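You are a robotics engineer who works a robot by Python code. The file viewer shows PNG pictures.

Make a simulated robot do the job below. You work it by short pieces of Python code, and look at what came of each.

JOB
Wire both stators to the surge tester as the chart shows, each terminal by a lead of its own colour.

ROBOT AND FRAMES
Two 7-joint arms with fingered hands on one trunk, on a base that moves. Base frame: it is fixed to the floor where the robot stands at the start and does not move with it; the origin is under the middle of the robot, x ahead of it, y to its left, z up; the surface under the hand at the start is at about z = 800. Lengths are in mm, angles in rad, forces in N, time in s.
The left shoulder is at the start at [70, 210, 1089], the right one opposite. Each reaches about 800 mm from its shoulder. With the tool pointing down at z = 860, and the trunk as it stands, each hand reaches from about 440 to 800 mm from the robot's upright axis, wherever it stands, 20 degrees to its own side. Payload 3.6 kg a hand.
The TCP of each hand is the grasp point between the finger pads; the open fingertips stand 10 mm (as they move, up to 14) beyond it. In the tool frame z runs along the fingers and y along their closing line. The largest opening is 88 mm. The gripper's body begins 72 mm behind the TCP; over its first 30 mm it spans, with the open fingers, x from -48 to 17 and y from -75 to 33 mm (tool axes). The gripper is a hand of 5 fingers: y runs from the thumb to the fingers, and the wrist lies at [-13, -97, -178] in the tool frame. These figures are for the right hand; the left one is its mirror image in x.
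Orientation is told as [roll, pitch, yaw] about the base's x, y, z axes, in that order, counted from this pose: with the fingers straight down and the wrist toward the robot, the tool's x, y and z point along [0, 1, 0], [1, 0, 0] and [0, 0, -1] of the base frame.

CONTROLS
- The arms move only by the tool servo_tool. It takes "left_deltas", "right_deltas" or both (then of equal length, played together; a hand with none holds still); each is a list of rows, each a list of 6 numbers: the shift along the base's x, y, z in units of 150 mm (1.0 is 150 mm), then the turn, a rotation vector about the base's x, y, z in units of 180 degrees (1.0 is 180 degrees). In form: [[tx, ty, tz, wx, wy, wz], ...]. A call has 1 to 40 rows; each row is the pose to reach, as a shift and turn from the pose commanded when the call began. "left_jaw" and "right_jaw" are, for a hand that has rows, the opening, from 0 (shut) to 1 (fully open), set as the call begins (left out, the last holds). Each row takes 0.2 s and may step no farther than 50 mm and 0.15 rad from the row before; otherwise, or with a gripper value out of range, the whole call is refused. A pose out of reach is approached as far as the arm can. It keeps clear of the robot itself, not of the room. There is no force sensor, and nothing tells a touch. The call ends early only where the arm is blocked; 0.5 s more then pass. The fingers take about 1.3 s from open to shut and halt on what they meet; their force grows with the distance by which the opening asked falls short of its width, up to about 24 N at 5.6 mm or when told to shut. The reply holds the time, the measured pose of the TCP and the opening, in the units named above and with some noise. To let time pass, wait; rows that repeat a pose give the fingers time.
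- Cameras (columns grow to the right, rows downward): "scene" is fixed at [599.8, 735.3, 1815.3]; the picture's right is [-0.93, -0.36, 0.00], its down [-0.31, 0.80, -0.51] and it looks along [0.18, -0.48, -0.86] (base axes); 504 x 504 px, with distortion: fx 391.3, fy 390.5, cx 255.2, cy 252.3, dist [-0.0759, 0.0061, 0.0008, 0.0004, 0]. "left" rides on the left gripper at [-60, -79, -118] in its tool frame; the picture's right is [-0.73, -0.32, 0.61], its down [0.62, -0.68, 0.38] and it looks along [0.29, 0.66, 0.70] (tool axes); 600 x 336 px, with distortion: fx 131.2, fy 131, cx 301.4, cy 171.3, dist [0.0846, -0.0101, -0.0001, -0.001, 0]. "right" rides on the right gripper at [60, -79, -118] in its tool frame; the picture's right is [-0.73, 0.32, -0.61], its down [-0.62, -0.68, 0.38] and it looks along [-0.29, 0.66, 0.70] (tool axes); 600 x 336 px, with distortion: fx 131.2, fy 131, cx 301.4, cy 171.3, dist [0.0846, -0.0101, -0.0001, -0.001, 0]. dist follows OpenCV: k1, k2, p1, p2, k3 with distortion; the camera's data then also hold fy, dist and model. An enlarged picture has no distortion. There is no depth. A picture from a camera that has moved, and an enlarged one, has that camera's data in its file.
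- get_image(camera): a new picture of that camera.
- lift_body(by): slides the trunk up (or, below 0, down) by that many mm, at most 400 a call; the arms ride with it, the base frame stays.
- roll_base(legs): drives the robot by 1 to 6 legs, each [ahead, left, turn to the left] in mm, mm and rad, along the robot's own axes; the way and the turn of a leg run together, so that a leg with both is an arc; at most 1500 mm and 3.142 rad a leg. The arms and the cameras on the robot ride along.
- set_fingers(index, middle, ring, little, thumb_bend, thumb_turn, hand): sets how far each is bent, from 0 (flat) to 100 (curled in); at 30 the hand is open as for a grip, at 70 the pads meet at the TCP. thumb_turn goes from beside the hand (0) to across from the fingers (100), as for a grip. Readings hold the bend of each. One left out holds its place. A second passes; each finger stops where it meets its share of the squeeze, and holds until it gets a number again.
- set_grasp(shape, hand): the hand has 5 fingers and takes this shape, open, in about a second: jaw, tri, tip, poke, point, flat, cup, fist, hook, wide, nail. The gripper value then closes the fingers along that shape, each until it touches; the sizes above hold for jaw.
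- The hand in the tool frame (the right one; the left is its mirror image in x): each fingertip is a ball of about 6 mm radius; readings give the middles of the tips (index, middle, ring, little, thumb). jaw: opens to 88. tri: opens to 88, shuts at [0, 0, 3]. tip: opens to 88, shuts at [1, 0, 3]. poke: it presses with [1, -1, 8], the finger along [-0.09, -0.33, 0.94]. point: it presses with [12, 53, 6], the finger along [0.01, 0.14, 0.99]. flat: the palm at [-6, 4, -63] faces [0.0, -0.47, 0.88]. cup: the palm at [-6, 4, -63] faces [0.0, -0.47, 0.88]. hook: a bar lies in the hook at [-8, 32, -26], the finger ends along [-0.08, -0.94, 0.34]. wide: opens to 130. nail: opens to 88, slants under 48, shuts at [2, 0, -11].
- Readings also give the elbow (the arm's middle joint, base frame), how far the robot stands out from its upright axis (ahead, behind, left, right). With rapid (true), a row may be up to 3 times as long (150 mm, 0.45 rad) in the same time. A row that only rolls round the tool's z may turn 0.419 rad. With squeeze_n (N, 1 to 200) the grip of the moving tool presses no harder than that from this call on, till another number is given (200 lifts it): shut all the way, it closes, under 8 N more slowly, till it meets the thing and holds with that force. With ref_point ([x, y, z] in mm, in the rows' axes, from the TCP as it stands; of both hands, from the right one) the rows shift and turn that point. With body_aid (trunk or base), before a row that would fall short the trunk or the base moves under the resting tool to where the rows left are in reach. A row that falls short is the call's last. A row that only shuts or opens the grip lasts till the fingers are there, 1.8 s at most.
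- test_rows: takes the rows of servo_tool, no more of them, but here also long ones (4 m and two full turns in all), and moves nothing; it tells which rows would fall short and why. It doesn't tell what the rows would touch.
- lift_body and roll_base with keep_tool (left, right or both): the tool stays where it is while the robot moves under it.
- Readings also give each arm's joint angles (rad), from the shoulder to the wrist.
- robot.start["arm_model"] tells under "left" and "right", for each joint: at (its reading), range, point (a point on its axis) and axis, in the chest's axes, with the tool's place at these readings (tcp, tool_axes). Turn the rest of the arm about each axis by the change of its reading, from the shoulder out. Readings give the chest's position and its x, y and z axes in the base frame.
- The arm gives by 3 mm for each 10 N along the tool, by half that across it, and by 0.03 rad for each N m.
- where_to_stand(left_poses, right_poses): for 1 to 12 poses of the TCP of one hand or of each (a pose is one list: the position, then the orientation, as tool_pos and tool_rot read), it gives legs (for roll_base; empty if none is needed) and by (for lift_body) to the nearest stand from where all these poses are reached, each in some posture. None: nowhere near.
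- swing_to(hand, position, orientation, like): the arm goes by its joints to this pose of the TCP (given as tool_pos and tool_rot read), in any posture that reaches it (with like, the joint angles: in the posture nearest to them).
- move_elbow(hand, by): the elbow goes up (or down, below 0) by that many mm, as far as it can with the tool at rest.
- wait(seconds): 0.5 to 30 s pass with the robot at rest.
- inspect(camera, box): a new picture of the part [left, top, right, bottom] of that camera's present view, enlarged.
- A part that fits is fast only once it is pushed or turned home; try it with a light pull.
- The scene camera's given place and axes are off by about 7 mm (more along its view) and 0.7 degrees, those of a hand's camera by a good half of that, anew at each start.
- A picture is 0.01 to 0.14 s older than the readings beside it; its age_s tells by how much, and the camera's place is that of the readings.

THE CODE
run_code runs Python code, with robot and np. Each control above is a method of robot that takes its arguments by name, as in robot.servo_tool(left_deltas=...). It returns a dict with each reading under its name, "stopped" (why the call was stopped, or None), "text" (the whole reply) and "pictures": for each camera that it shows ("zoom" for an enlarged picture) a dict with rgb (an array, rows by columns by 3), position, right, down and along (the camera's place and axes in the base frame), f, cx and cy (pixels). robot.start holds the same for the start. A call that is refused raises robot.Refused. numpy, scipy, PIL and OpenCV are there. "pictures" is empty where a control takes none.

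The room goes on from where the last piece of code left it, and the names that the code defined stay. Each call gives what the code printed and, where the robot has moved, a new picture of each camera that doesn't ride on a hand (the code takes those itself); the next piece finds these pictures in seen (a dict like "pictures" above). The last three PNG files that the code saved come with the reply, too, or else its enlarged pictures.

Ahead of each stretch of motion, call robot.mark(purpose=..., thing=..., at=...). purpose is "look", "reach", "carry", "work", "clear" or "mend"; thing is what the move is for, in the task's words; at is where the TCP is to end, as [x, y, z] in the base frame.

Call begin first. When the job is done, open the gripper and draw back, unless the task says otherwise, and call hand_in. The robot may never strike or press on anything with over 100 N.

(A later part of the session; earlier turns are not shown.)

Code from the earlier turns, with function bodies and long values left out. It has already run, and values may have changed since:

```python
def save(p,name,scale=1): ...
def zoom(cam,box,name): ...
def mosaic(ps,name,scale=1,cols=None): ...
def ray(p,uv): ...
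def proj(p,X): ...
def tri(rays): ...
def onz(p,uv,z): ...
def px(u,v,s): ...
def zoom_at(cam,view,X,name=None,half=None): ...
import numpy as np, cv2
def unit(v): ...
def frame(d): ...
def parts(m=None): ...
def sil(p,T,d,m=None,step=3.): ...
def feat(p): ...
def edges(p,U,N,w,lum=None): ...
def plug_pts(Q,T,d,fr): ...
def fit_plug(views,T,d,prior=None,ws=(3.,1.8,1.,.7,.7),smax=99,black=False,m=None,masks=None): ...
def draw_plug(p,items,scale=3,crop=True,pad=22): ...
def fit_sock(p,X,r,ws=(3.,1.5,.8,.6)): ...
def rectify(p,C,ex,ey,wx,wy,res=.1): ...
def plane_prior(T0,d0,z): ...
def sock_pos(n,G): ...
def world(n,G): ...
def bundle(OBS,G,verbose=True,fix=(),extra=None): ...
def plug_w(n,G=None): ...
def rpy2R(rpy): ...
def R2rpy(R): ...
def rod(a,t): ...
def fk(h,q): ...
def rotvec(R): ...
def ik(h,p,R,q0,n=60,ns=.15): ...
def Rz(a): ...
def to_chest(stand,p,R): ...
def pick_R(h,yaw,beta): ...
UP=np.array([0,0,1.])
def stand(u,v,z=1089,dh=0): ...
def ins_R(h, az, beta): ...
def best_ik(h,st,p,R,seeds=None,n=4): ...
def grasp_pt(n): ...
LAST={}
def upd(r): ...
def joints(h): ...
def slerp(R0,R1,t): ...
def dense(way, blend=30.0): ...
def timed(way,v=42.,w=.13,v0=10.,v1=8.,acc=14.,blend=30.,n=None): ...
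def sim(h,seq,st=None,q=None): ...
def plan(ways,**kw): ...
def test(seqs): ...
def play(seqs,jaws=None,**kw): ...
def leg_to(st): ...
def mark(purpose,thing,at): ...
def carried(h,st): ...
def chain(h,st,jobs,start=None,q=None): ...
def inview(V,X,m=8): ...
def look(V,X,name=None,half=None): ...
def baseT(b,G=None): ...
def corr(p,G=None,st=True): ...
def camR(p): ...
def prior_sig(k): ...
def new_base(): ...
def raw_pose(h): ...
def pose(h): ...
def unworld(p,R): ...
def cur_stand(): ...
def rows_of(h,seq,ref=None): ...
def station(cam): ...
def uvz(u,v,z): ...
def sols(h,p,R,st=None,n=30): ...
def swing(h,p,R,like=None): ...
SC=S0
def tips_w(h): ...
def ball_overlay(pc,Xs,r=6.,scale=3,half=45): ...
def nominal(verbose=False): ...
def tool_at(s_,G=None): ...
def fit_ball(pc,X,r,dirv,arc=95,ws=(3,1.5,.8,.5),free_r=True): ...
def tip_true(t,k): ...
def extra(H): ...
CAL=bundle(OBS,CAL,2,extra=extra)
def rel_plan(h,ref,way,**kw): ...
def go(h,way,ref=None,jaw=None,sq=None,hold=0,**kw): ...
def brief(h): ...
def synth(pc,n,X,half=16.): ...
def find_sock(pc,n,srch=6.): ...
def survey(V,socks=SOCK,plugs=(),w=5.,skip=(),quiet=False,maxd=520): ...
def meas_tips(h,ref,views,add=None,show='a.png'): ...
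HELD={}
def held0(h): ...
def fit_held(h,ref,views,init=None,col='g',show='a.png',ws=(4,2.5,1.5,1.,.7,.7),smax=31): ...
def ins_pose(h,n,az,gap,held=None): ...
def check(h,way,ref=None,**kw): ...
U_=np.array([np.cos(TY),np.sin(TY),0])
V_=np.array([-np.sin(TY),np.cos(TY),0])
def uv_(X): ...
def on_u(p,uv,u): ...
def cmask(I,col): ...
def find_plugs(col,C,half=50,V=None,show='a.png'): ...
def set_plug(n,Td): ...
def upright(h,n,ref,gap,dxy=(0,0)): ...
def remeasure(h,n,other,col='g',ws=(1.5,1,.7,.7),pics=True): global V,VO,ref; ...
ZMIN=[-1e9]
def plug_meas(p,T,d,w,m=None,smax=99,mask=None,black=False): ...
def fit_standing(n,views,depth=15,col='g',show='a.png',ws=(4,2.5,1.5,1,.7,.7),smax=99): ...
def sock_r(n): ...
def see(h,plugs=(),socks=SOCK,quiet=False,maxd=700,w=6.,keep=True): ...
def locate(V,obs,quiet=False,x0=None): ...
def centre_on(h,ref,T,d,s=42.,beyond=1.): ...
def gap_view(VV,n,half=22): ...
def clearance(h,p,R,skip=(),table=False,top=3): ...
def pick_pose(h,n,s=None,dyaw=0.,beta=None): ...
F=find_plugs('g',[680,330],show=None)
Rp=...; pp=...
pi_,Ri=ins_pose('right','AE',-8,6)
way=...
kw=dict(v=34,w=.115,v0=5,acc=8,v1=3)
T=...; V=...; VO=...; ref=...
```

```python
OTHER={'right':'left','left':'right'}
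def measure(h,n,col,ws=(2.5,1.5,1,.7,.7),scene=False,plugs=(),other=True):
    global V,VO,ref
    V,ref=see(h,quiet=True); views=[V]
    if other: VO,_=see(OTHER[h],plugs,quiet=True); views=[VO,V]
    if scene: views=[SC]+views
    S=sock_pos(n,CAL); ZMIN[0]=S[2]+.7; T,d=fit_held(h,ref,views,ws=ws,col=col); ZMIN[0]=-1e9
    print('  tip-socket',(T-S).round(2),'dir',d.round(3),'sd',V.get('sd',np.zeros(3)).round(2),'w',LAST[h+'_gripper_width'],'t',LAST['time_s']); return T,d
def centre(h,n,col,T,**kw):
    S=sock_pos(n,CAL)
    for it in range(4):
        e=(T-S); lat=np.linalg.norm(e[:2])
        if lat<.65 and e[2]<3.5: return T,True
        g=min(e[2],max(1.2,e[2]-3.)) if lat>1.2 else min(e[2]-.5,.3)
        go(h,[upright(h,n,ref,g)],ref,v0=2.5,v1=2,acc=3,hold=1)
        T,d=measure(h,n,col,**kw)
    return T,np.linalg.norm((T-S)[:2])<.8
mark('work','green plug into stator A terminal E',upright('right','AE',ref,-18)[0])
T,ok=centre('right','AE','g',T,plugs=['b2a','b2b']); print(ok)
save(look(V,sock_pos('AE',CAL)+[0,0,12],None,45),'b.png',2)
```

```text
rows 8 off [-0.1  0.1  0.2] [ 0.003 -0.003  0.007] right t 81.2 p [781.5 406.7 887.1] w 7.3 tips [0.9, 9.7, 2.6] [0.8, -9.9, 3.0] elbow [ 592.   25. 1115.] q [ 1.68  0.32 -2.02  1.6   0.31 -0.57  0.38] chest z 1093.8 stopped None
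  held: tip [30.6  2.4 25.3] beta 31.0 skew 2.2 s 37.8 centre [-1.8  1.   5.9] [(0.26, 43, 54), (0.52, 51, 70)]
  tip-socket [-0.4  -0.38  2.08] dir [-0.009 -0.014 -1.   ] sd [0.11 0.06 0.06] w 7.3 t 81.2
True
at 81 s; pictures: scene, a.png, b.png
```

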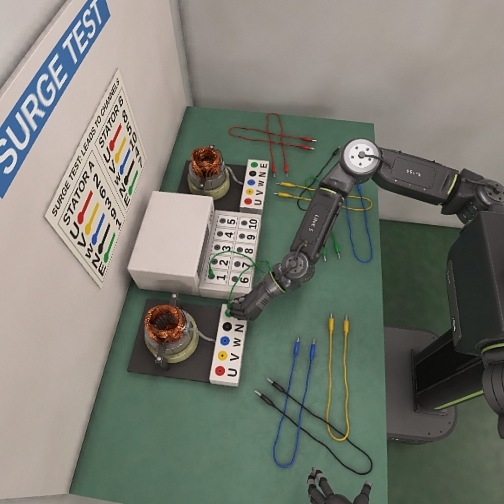

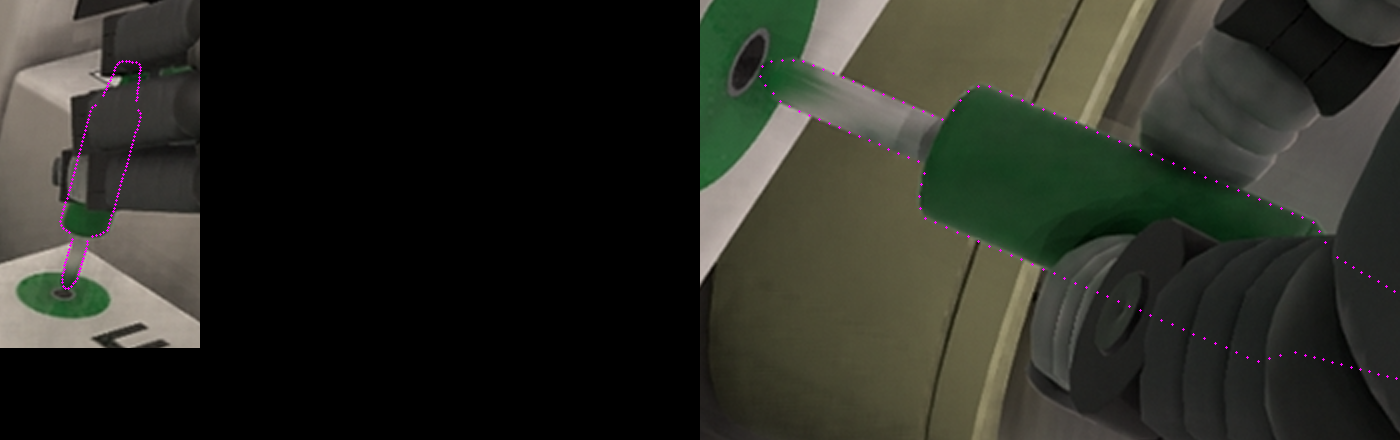

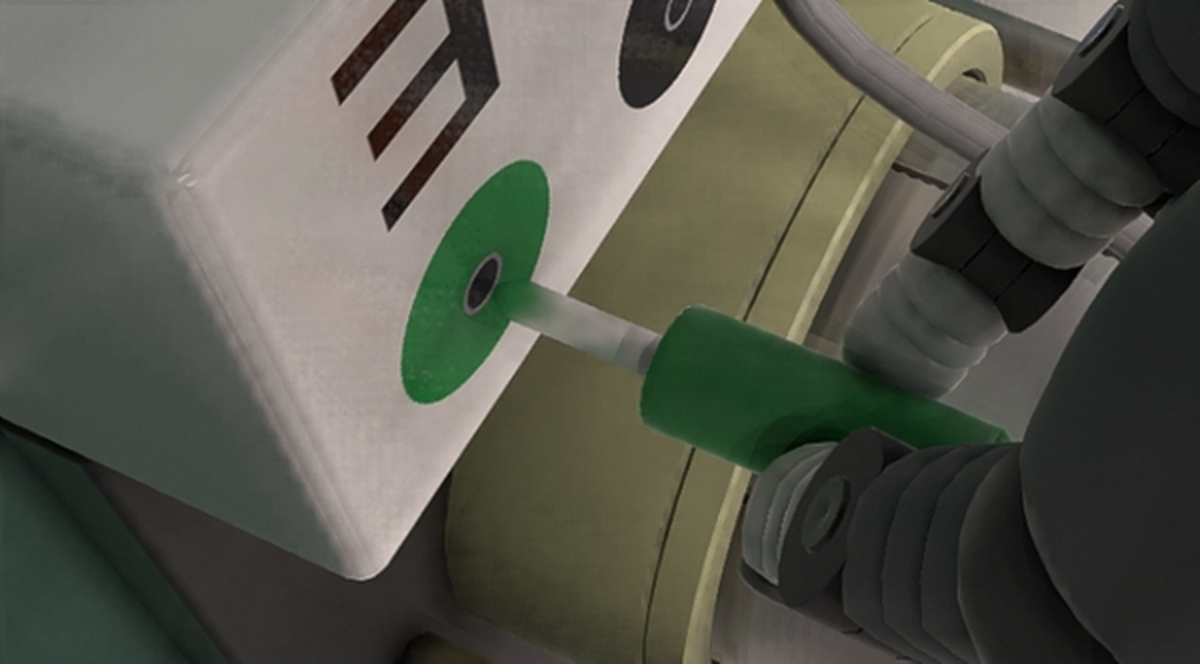

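```python
def start_in(h,n,col,depth=11.,**kw):
    f=unit(ref[1][:,2]*[1,1,0]); a=upright(h,n,ref,-2.); b=upright(h,n,ref,-depth,1.8*f[:2])
    go(h,[a,b],ref,v=3.6,v0=2.5,v1=3,acc=1.5,hold=1,blend=0)
    return measure(h,n,col,ws=(3.5,2.2,1.2,.7,.7),**kw)
T,d=start_in('right','AE','g',plugs=['b2a','b2b']); print(LAST['right_fingertips'])
save(look(V,sock_pos('AE',CAL)+[0,0,12],None,45),'b.png',2)
```

```text
rows 5 off [-1.2 -1.3 -1.1] [-0.005  0.005 -0.001] right t 82.7 p [782.1 405.4 872.9] w 5.5 tips [1.6, 8.3, 3.4] [2.0, -7.5, 1.9] elbow [ 594.   23. 1099.] q [ 1.62  0.33 -2.    1.58  0.24 -0.57  0.39] chest z 1094.3 stopped None
  held: tip [33.4  2.9 23.3] beta 25.6 skew 4.4 s 39.0 centre [-1.7 -0.2  6.5] [(0.51, 9, 14), (0.88, 11, 22)]
  tip-socket [ -2.26  -0.61 -13.51] dir [-0.1    0.023 -0.995] sd [0.15 0.05 0.05] w 5.5 t 82.7
[[1.6, 8.3, 3.4], [-6.6, -3.2, -44.2], [-21.2, -5.1, -50.6], [-31.2, -5.8, -56.5], [2.0, -7.5, 1.9]]
at 83 s; pictures: scene, a.png, b.png
```

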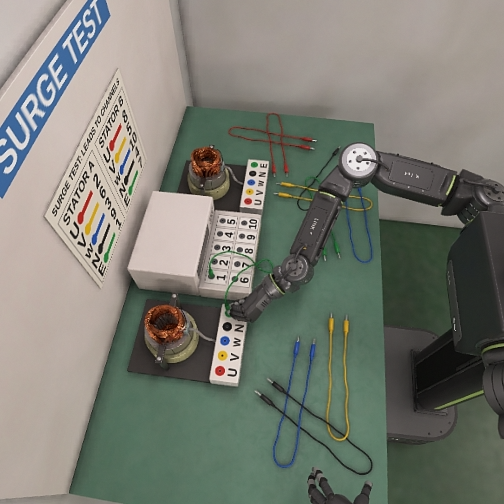

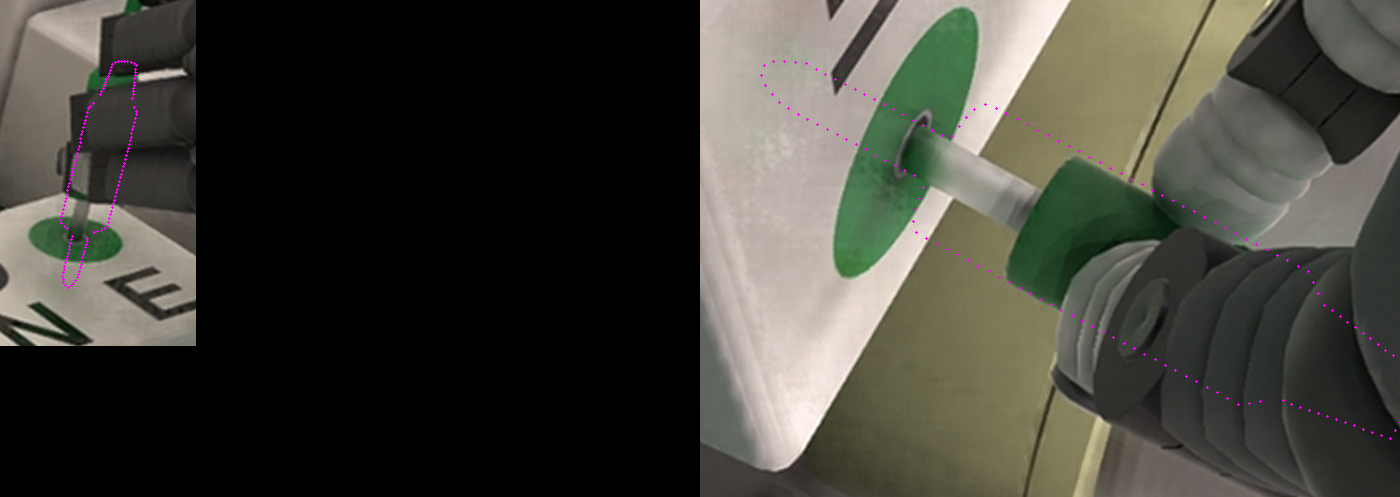

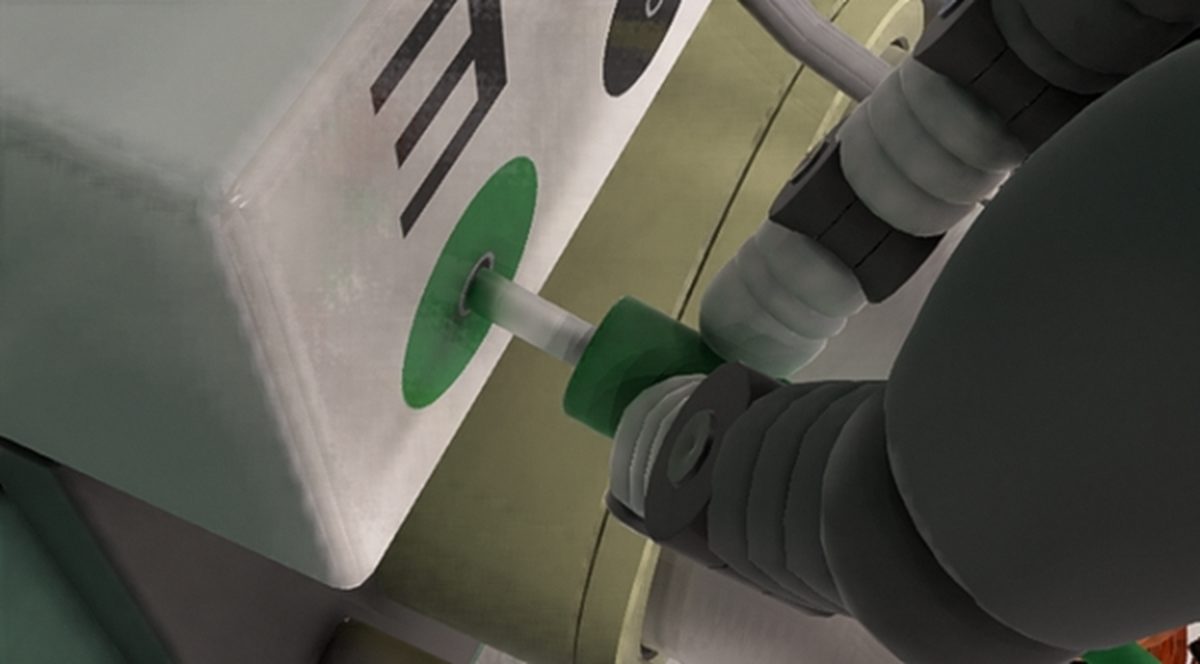

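```python
def fit_standing(n,views,depth=15,col='g',show='a.png',ws=(4,2.5,1.5,1,.7,.7),smax=99,d0=None,sd=.04):
    S=sock_pos(n,CAL); ZMIN[0]=S[2]+.5; d0=-UP if d0 is None else unit(d0); T0=S+d0*depth; pcs=[corr(look(VV,S+[0,0,18],None,35 if VV is SC else 48)) for VV in views]
    def prior(T,d):
        c=T-d*((T[2]-S[2])/d[2]); return np.r_[(c-S)[:2]/.3,(T[2]-T0[2])/6,(d-d0)[:2]/sd]
    T,d,q=fit_plug(pcs,T0,d0,prior,ws,smax,black=col=='k'); ZMIN[0]=-1e9
    print('  standing',n,'depth',round(S[2]-T[2],1),'tilt',np.degrees(d[:2]).round(1),q)
    if show: mosaic([draw_plug(pc,[(T,d)],2,pad=30)[:660,:800] for pc in pcs],show)
    return T,d
T,d=fit_standing('AE',[VO,V],4.5,smax=25,d0=[-.12,0,-1],sd=.1)
P=ref[0]+ref[1]@[0,0,3.]; s=(T-P)@d; print('pinch s',s,'axis-pinch in tool',((T-s*d-P)@ref[1]).round(1))
save(look(SC,sock_pos('AE',CAL)+[0,0,18],None,25),'c.png',2); save(look(VO,sock_pos('AE',CAL)+[0,0,18],None,24),'b.png',2)
```

```text
standing AE depth 5.0 tilt [-6.3  2.1] [(0.46, 30, 34), (0.42, 34, 44)]
pinch s 30.365955361778052 axis-pinch in tool [-2.3  0.2  4.9]
at 83 s; pictures: a.png, c.png, b.png
```

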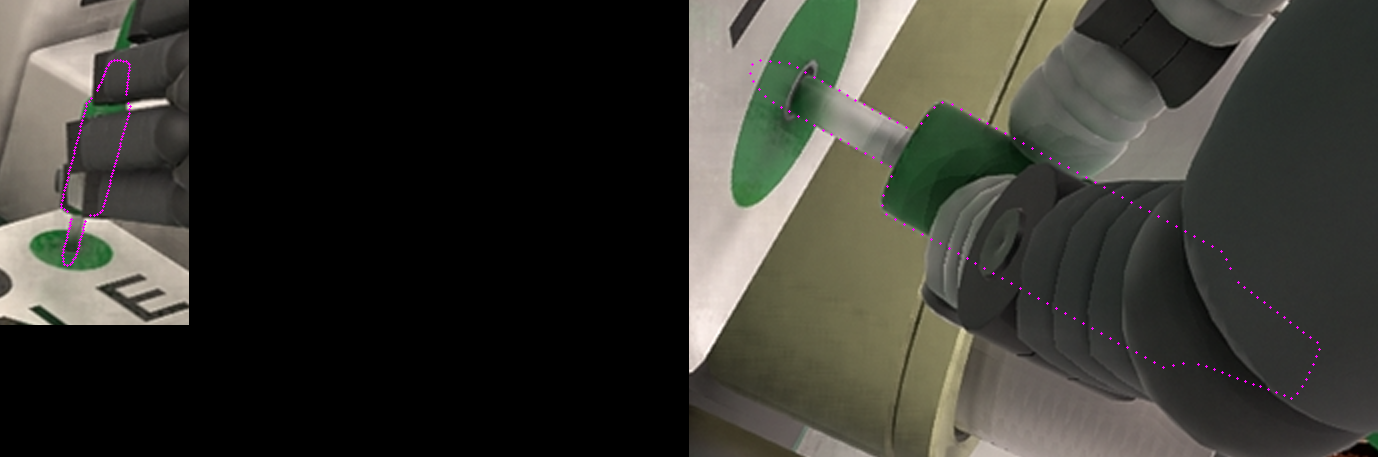

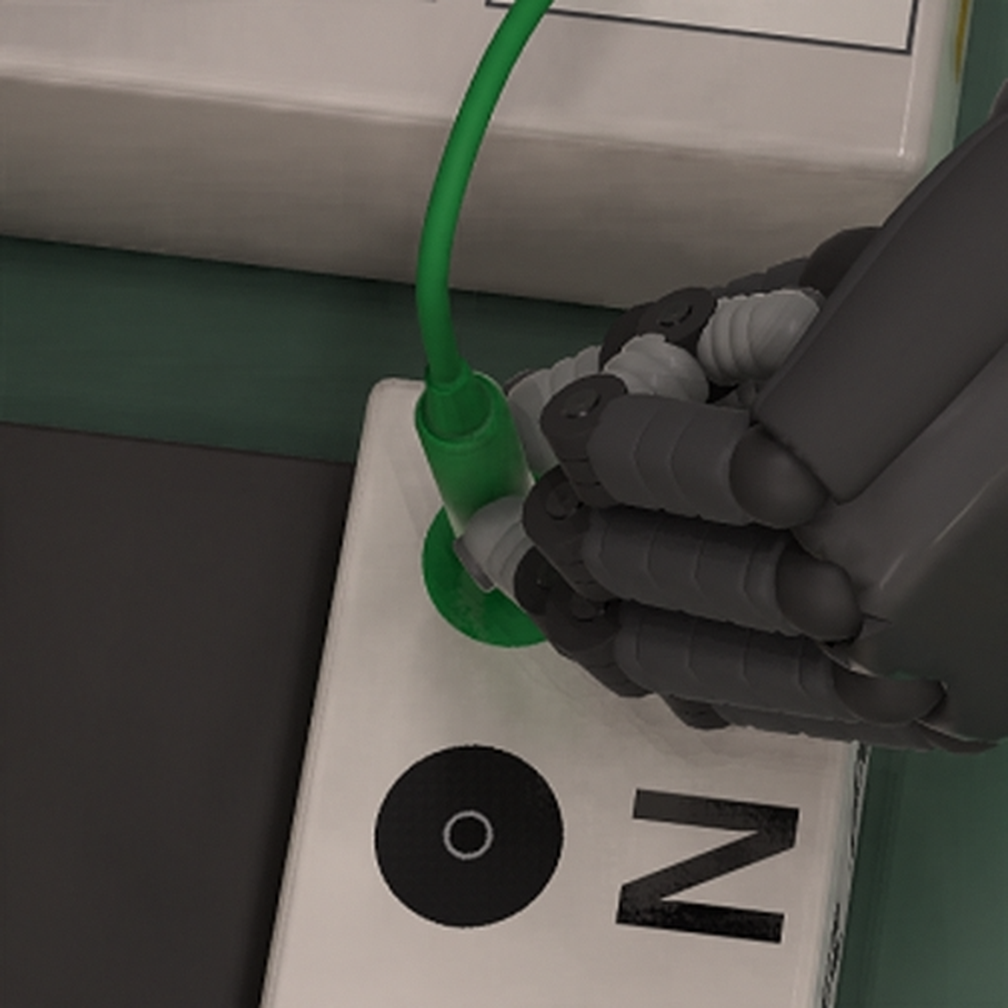

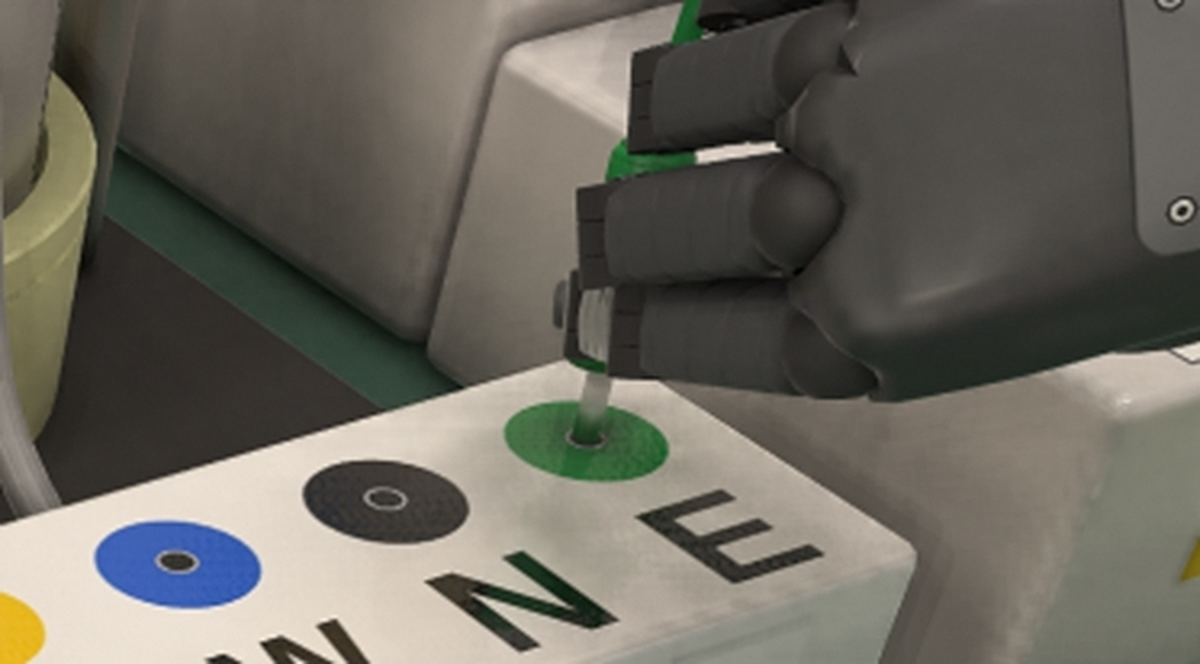

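```python
S=sock_pos('AE',CAL); tg=centre_on('right',ref,S-[0,0,5.],-UP,42.,1.3); print((tg[0]-ref[0]).round(1))
go('right',[tg],ref,jaw=.21,v=6,v0=3,v1=3,acc=3,hold=1)
V,ref=see('right',quiet=True); print((ref[0]-tg[0]).round(1))
T,d=fit_standing('AE',[VO,V],5,smax=60,sd=.1)
P=ref[0]+ref[1]@[0,0,3.]; s=(T-P)@d; print('pinch s',s,'axis-pinch in tool',((T-s*d-P)@ref[1]).round(1))
```

```text
[ 3.7  2.7 11.1]
rows 4 off [ 2.2 -0.6 -0.8] [-0.001 -0.002 -0.001] right t 84.2 p [788.  407.5 883.2] w 18.4 tips [0.5, 14.7, 3.3] [0.1, -17.4, 3.1] elbow [ 592.   30. 1110.] q [ 1.66  0.31 -2.03  1.57  0.27 -0.55  0.4 ] chest z 1096.3 stopped None
[1.9 0.2 0.2]
  standing AE depth 4.6 tilt [-3.9  2.5] [(0.49, 32, 51), (0.53, 72, 103)]
pinch s 41.66936985812723 axis-pinch in tool [ 0.8 -2.7 -0.9]
at 84 s; pictures: scene, a.png
```

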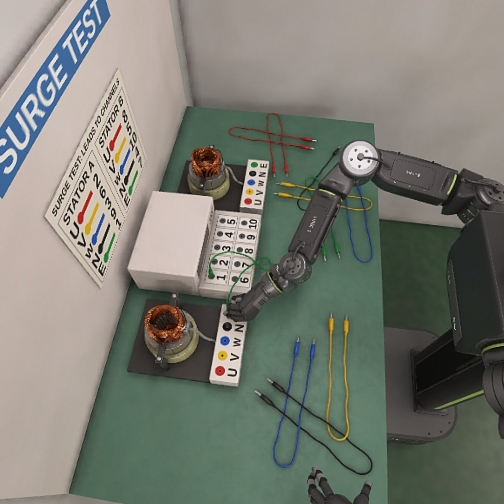

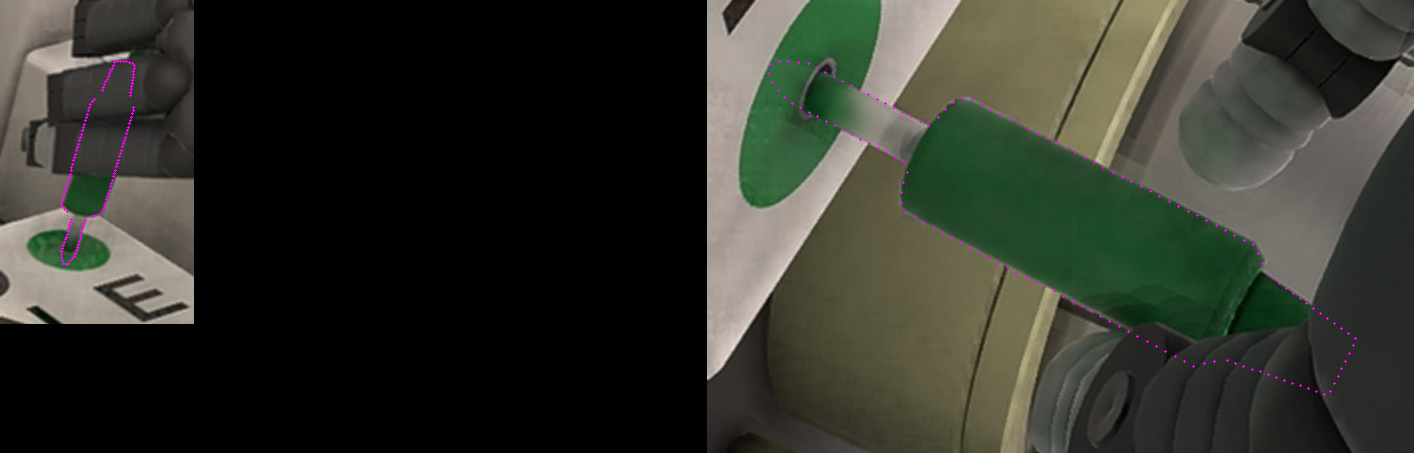

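```python
def depth_now(h,n,col,guess,smax=34,show='a.png'):
    T,d=fit_standing(n,[V],guess,col,show=show,smax=smax,ws=(3,2,1.2,.7,.7))
    P=ref[0]+ref[1]@[0,0,3.]; s=(T-P)@d; print('  pinch s',round(s,1),'axis-pinch in tool',((T-s*d-P)@ref[1]).round(1),'tips',LAST[h+'_fingertips'][0],LAST[h+'_fingertips'][4]); return sock_pos(n,CAL)[2]-T[2]
f=unit(ref[1][:,2]*[1,1,0])
go('right',[(ref[0]-1.*f,ref[1])],ref,jaw=0.,sq=18,hold=3)
V,ref=see('right',quiet=True); dep=depth_now('right','AE','g',4.6)
tg=centre_on('right',ref,S-[0,0,dep],-UP,42.,1.5)[0]; tg[2]=ref[0][2]; print((tg-ref[0]).round(1))
go('right',[(tg+[0,0,-3],ref[1]),(tg+[0,0,-(17.7-dep+5.5)],ref[1])],ref,v=4,v0=3,v1=3,acc=1.5,hold=1,blend=0)
V,ref=see('right',quiet=True); dep=depth_now('right','AE','g',17)
```

```text
rows 4 off [ 1.3  0.2 -0.3] [ 0.001  0.    -0.   ] right t 85.6 p [788.3 407.6 882.9] w 5.7 tips [2.2, 1.9, 1.0] [-1.3, -2.9, -0.6] elbow [ 593.   29. 1110.] q [ 1.66  0.31 -2.02  1.57  0.26 -0.56  0.4 ] chest z 1096.6 stopped None
  standing AE depth 5.6 tilt [ 6.7 -7.7] [(0.3, 55, 62)]
  pinch s 41.5 axis-pinch in tool [ 4.9  5.1 -5.6] tips [2.2, 1.9, 1.0] [-1.3, -2.9, -0.6]
[-1.9 -0.3  0. ]
rows 6 off [-3.3  1.8 11.7] [ 0.006 -0.008 -0.002] right t 87.2 p [783.1 409.1 877. ] w 4.8 tips [2.0, -0.2, 0.1] [-6.4, 1.8, -1.8] elbow [ 592.   31. 1098.] q [ 1.62  0.31 -2.01  1.56  0.23 -0.56  0.41] chest z 1095.8 stopped None
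  standing AE depth 13.3 tilt [-1.6  2.2] [(0.78, 9, 14)]
  pinch s 42.8 axis-pinch in tool [-1.  -4.1  2.5] tips [2.0, -0.2, 0.1] [-6.4, 1.8, -1.8]
at 87 s; pictures: scene, a.png
```

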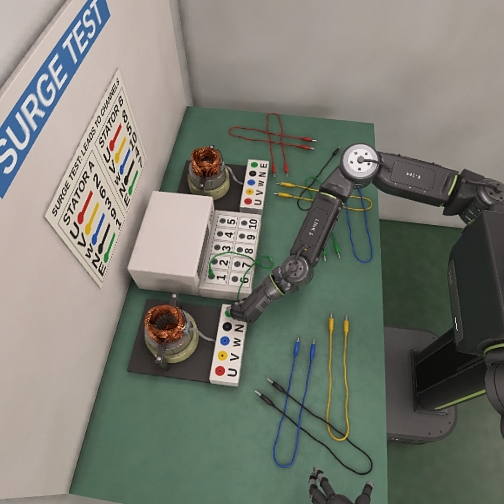

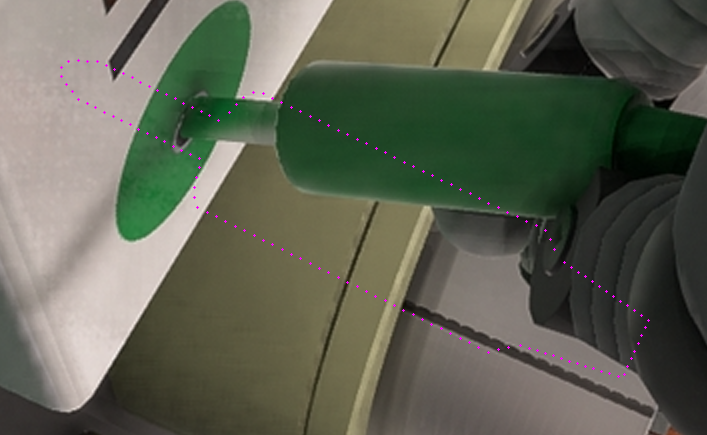

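```python
VO,_=see('left',['b2a','b2b'],quiet=True)
save(look(V,S+[0,0,22],None,55),'a.png',2); save(look(SC,S+[0,0,18],None,25),'c.png',2); save(look(VO,S+[0,0,18],None,24),'b.png',2)
```

```text
at 87 s; pictures: a.png, c.png, b.png
```

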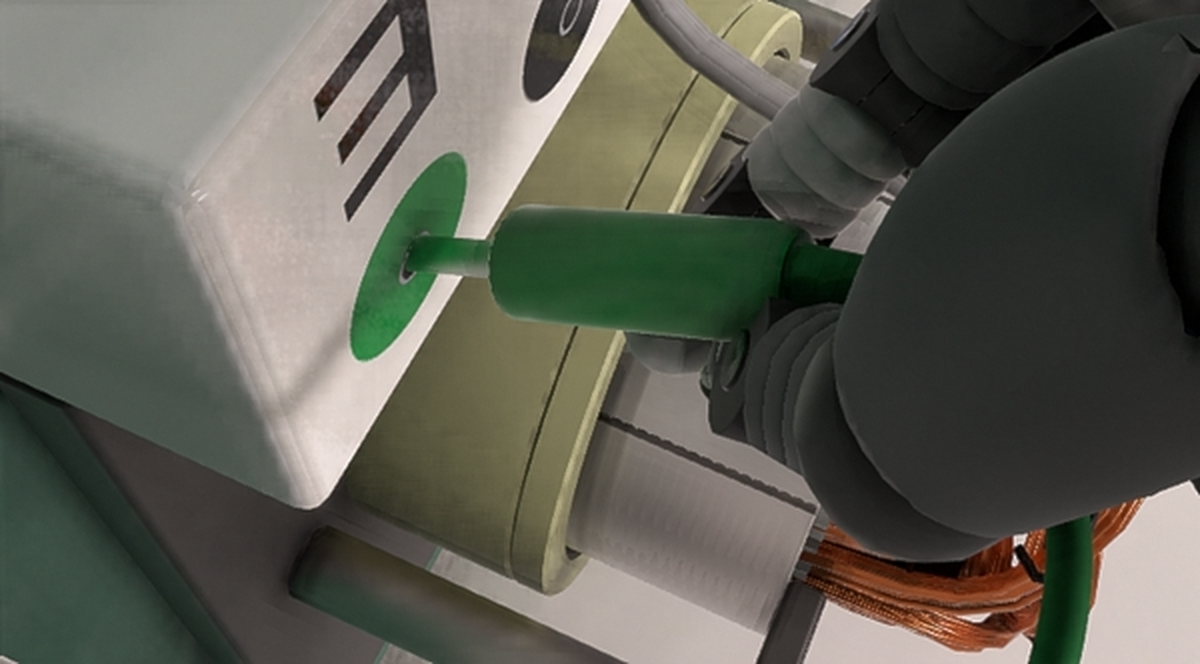

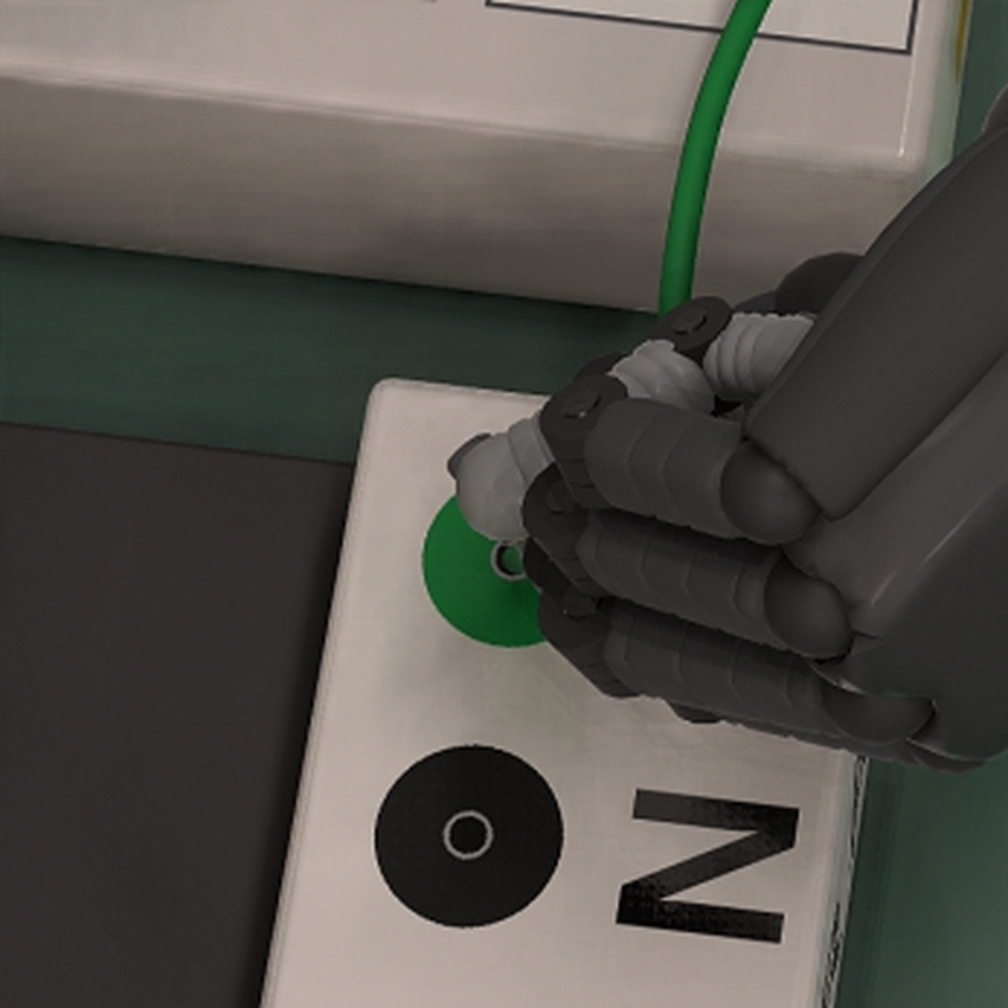

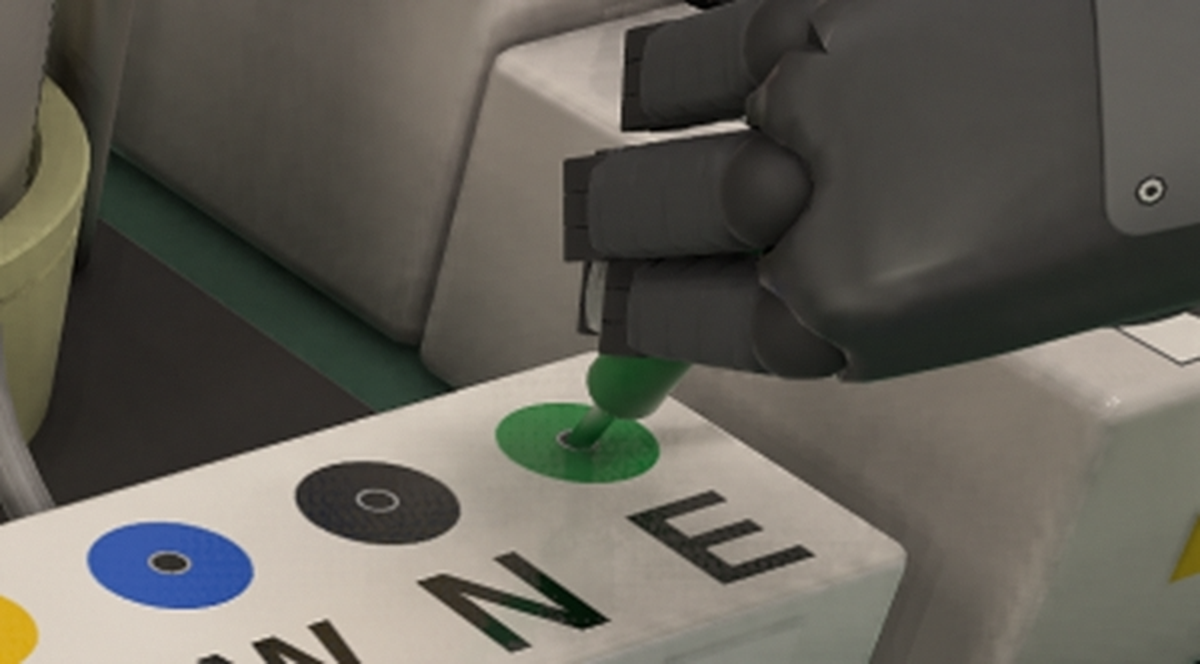

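```python
mark('mend','green plug leaning in stator A terminal E',ref[0]+[0,0,6])
go('right',[(ref[0]+[0,0,14.]-2*f,ref[1])],ref,v=6,v0=5,v1=3,acc=3,sq=3)
V,ref=see('right',quiet=True); save(look(V,S+[0,0,22],None,55),'a.png',2); print(ref[0]-S,LAST['right_fingertips'])
save(look(VO,S+[0,0,18],None,24),'b.png',2)
```

```text
rows 3 off [  2.8  -0.2 -10.4] [-0.006  0.008  0.003] right t 88.4 p [783.9 408.7 880.6] w 2.4 tips [2.1, 2.5, 2.2] [-5.0, -2.9, 0.7] elbow [ 590.   30. 1106.] q [ 1.64  0.32 -2.01  1.58  0.26 -0.57  0.4 ] chest z 1095.8 stopped None
[-4.30297928  1.0113382  35.28803253] [[2.1, 2.5, 2.2], [-6.8, -2.1, -48.3], [-21.1, -4.3, -54.1], [-30.6, -5.1, -57.3], [-5.0, -2.9, 0.7]]
at 89 s; pictures: scene, a.png, b.png
```

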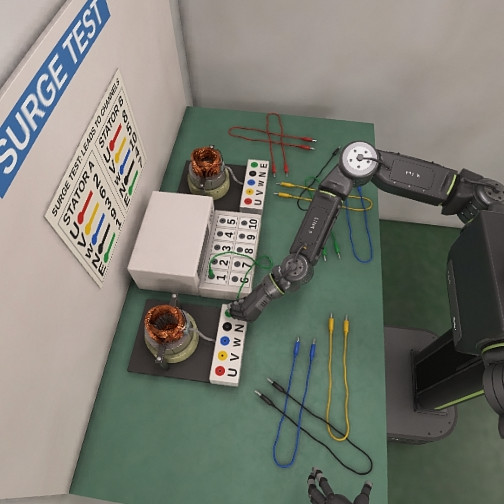

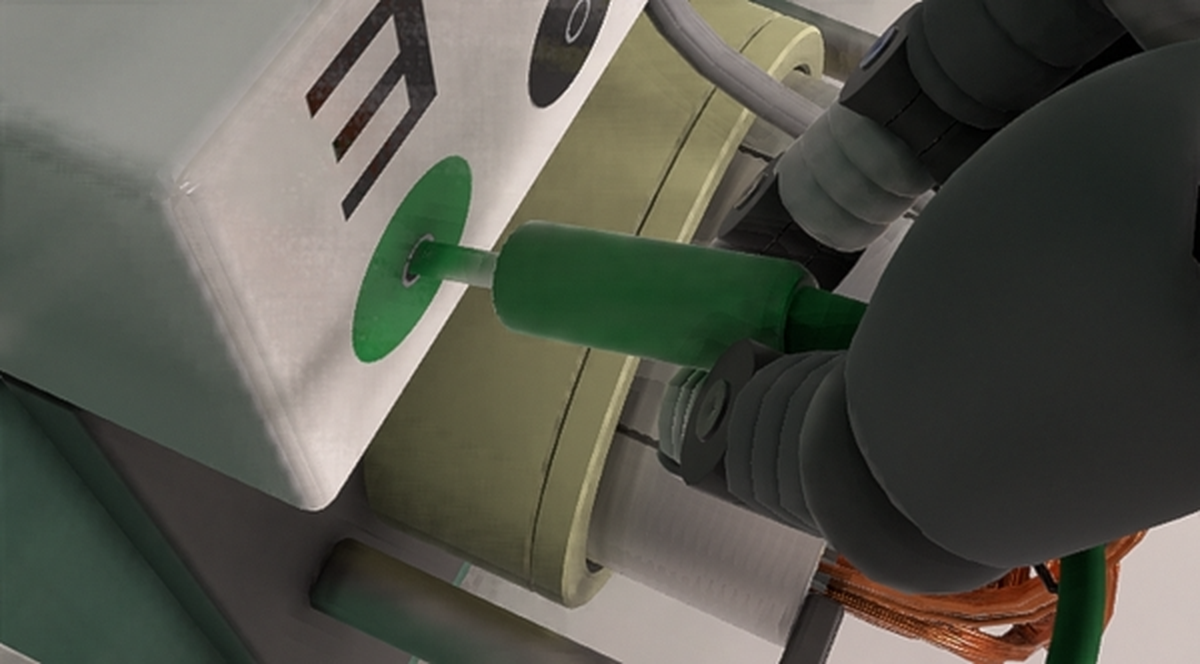

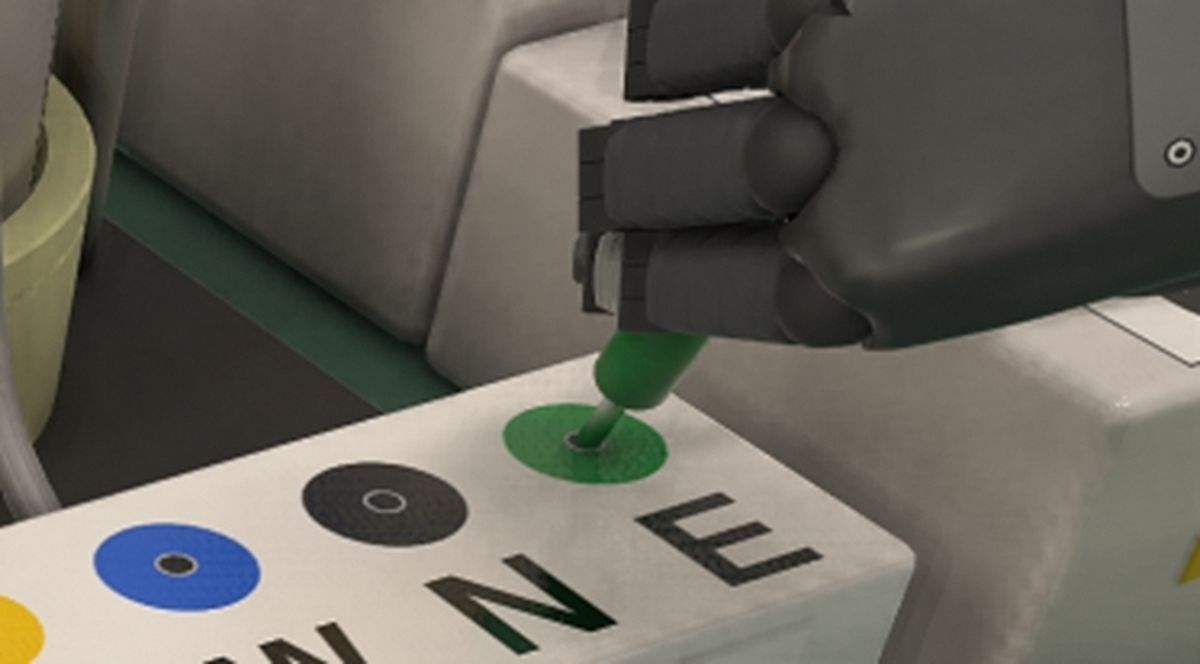

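```python
go('right',[(ref[0]+[0,0,2.],ref[1])],ref,jaw=.21,hold=2)
V,ref=see('right',quiet=True); save(look(V,S+[0,0,22],None,55),'c.png',2); print(ref[0]-S,LAST['right_fingertips'])
VO,_=see('left',['b2a','b2b'],quiet=True); save(look(VO,S+[0,0,18],None,24),'b.png',2)
T,d=fit_standing('AE',[VO,V],5.5,smax=60,sd=.3)
P=ref[0]+ref[1]@[0,0,3.]; s=(T-P)@d; print('pinch s',s,'axis-pinch in tool',((T-s*d-P)@ref[1]).round(1))
```

```text
rows 3 off [-1.5 -1.   0.1] [-0.     0.001 -0.001] right t 89.6 p [782.4 407.7 882.7] w 19.3 tips [-1.0, 15.0, 3.4] [-0.2, -16.0, 2.5] elbow [ 592.   29. 1108.] q [ 1.65  0.32 -2.01  1.58  0.27 -0.57  0.39] chest z 1095.9 stopped None
[-4.39414557  1.15227725 37.59504843] [[-1.0, 15.0, 3.4], [-8.8, -3.1, -39.8], [-21.1, -5.3, -47.1], [-30.9, -5.3, -53.4], [-0.2, -16.0, 2.5]]
  standing AE depth 9.0 tilt [-2.8 -5.5] [(0.5, 27, 40), (1.16, 49, 101)]
pinch s 44.917501189712304 axis-pinch in tool [-1.5  1.8  3. ]
at 90 s; pictures: scene, c.png, b.png, a.png
```

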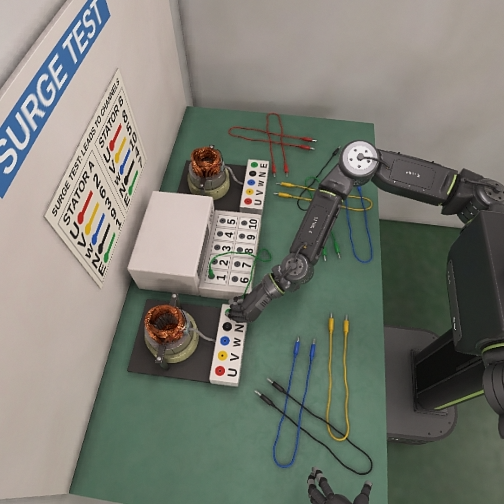

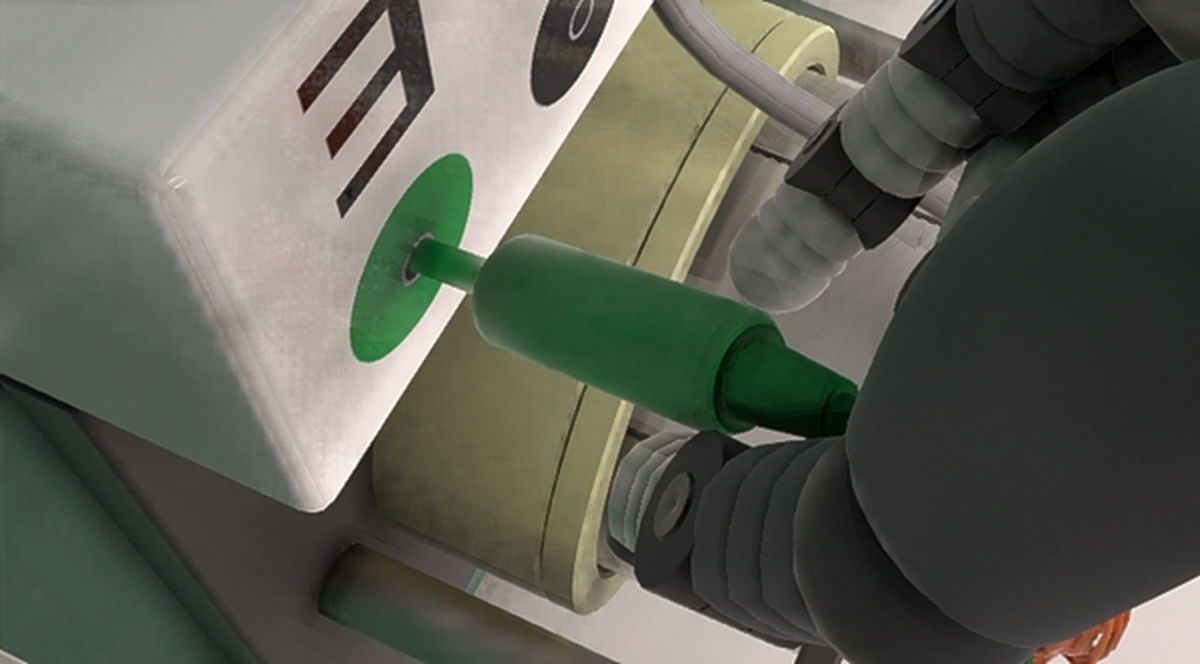

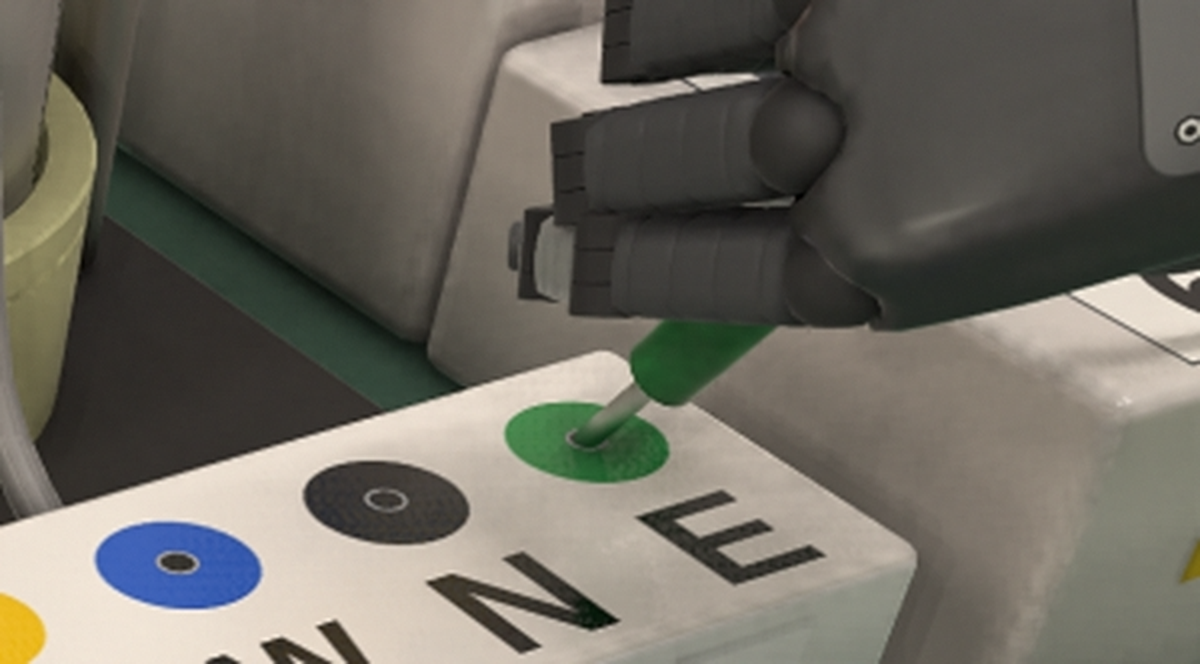

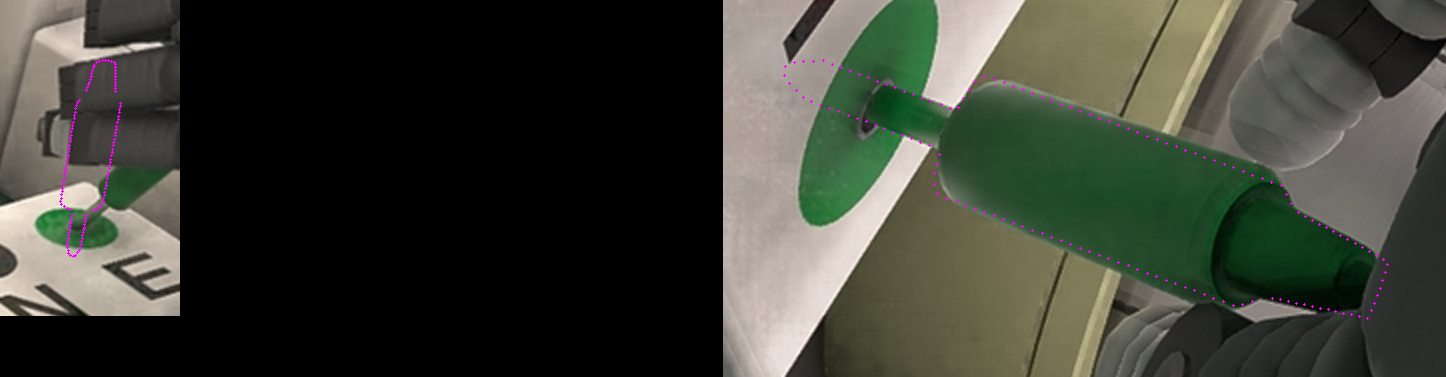

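```python
T,d=fit_standing('AE',[VO,V],4,smax=60,sd=.5,d0=[.5,.35,-.8])
P=ref[0]+ref[1]@[0,0,3.]; s=(T-P)@d; print('T-S',T-S,'d',d,'tilt',np.degrees(np.arccos(-d[2])),'d tool',d@ref[1],'pinch s',s,'axis-pinch in tool',((T-s*d-P)@ref[1]).round(1))
for s in (0,18,35,50,61,80): print(s,((T-s*d-ref[0])@ref[1]).round(1))
save(V,'b.png',2); save(look(SC,S+[0,-40,50],None,50),'c.png',2)
```

```text
standing AE depth 5.0 tilt [22.  14.9] [(0.77, 35, 55), (0.37, 75, 90)]
T-S [ 1.88489155  1.99921418 -4.96812558] d [ 0.38448521  0.2599397  -0.88577789] tilt 27.65259871504777 d tool [0.53464707 0.24146331 0.80984442] pinch s 37.90633470540548 axis-pinch in tool [12.8 -7.4 -6.3]
0 [33.1  1.7 27.4]
18 [23.5 -2.6 12.9]
35 [14.4 -6.7 -0.9]
50 [  6.4 -10.3 -13.1]
61 [  0.5 -13.  -22. ]
80 [ -9.7 -17.6 -37.4]
at 90 s; pictures: a.png, b.png, c.png
```

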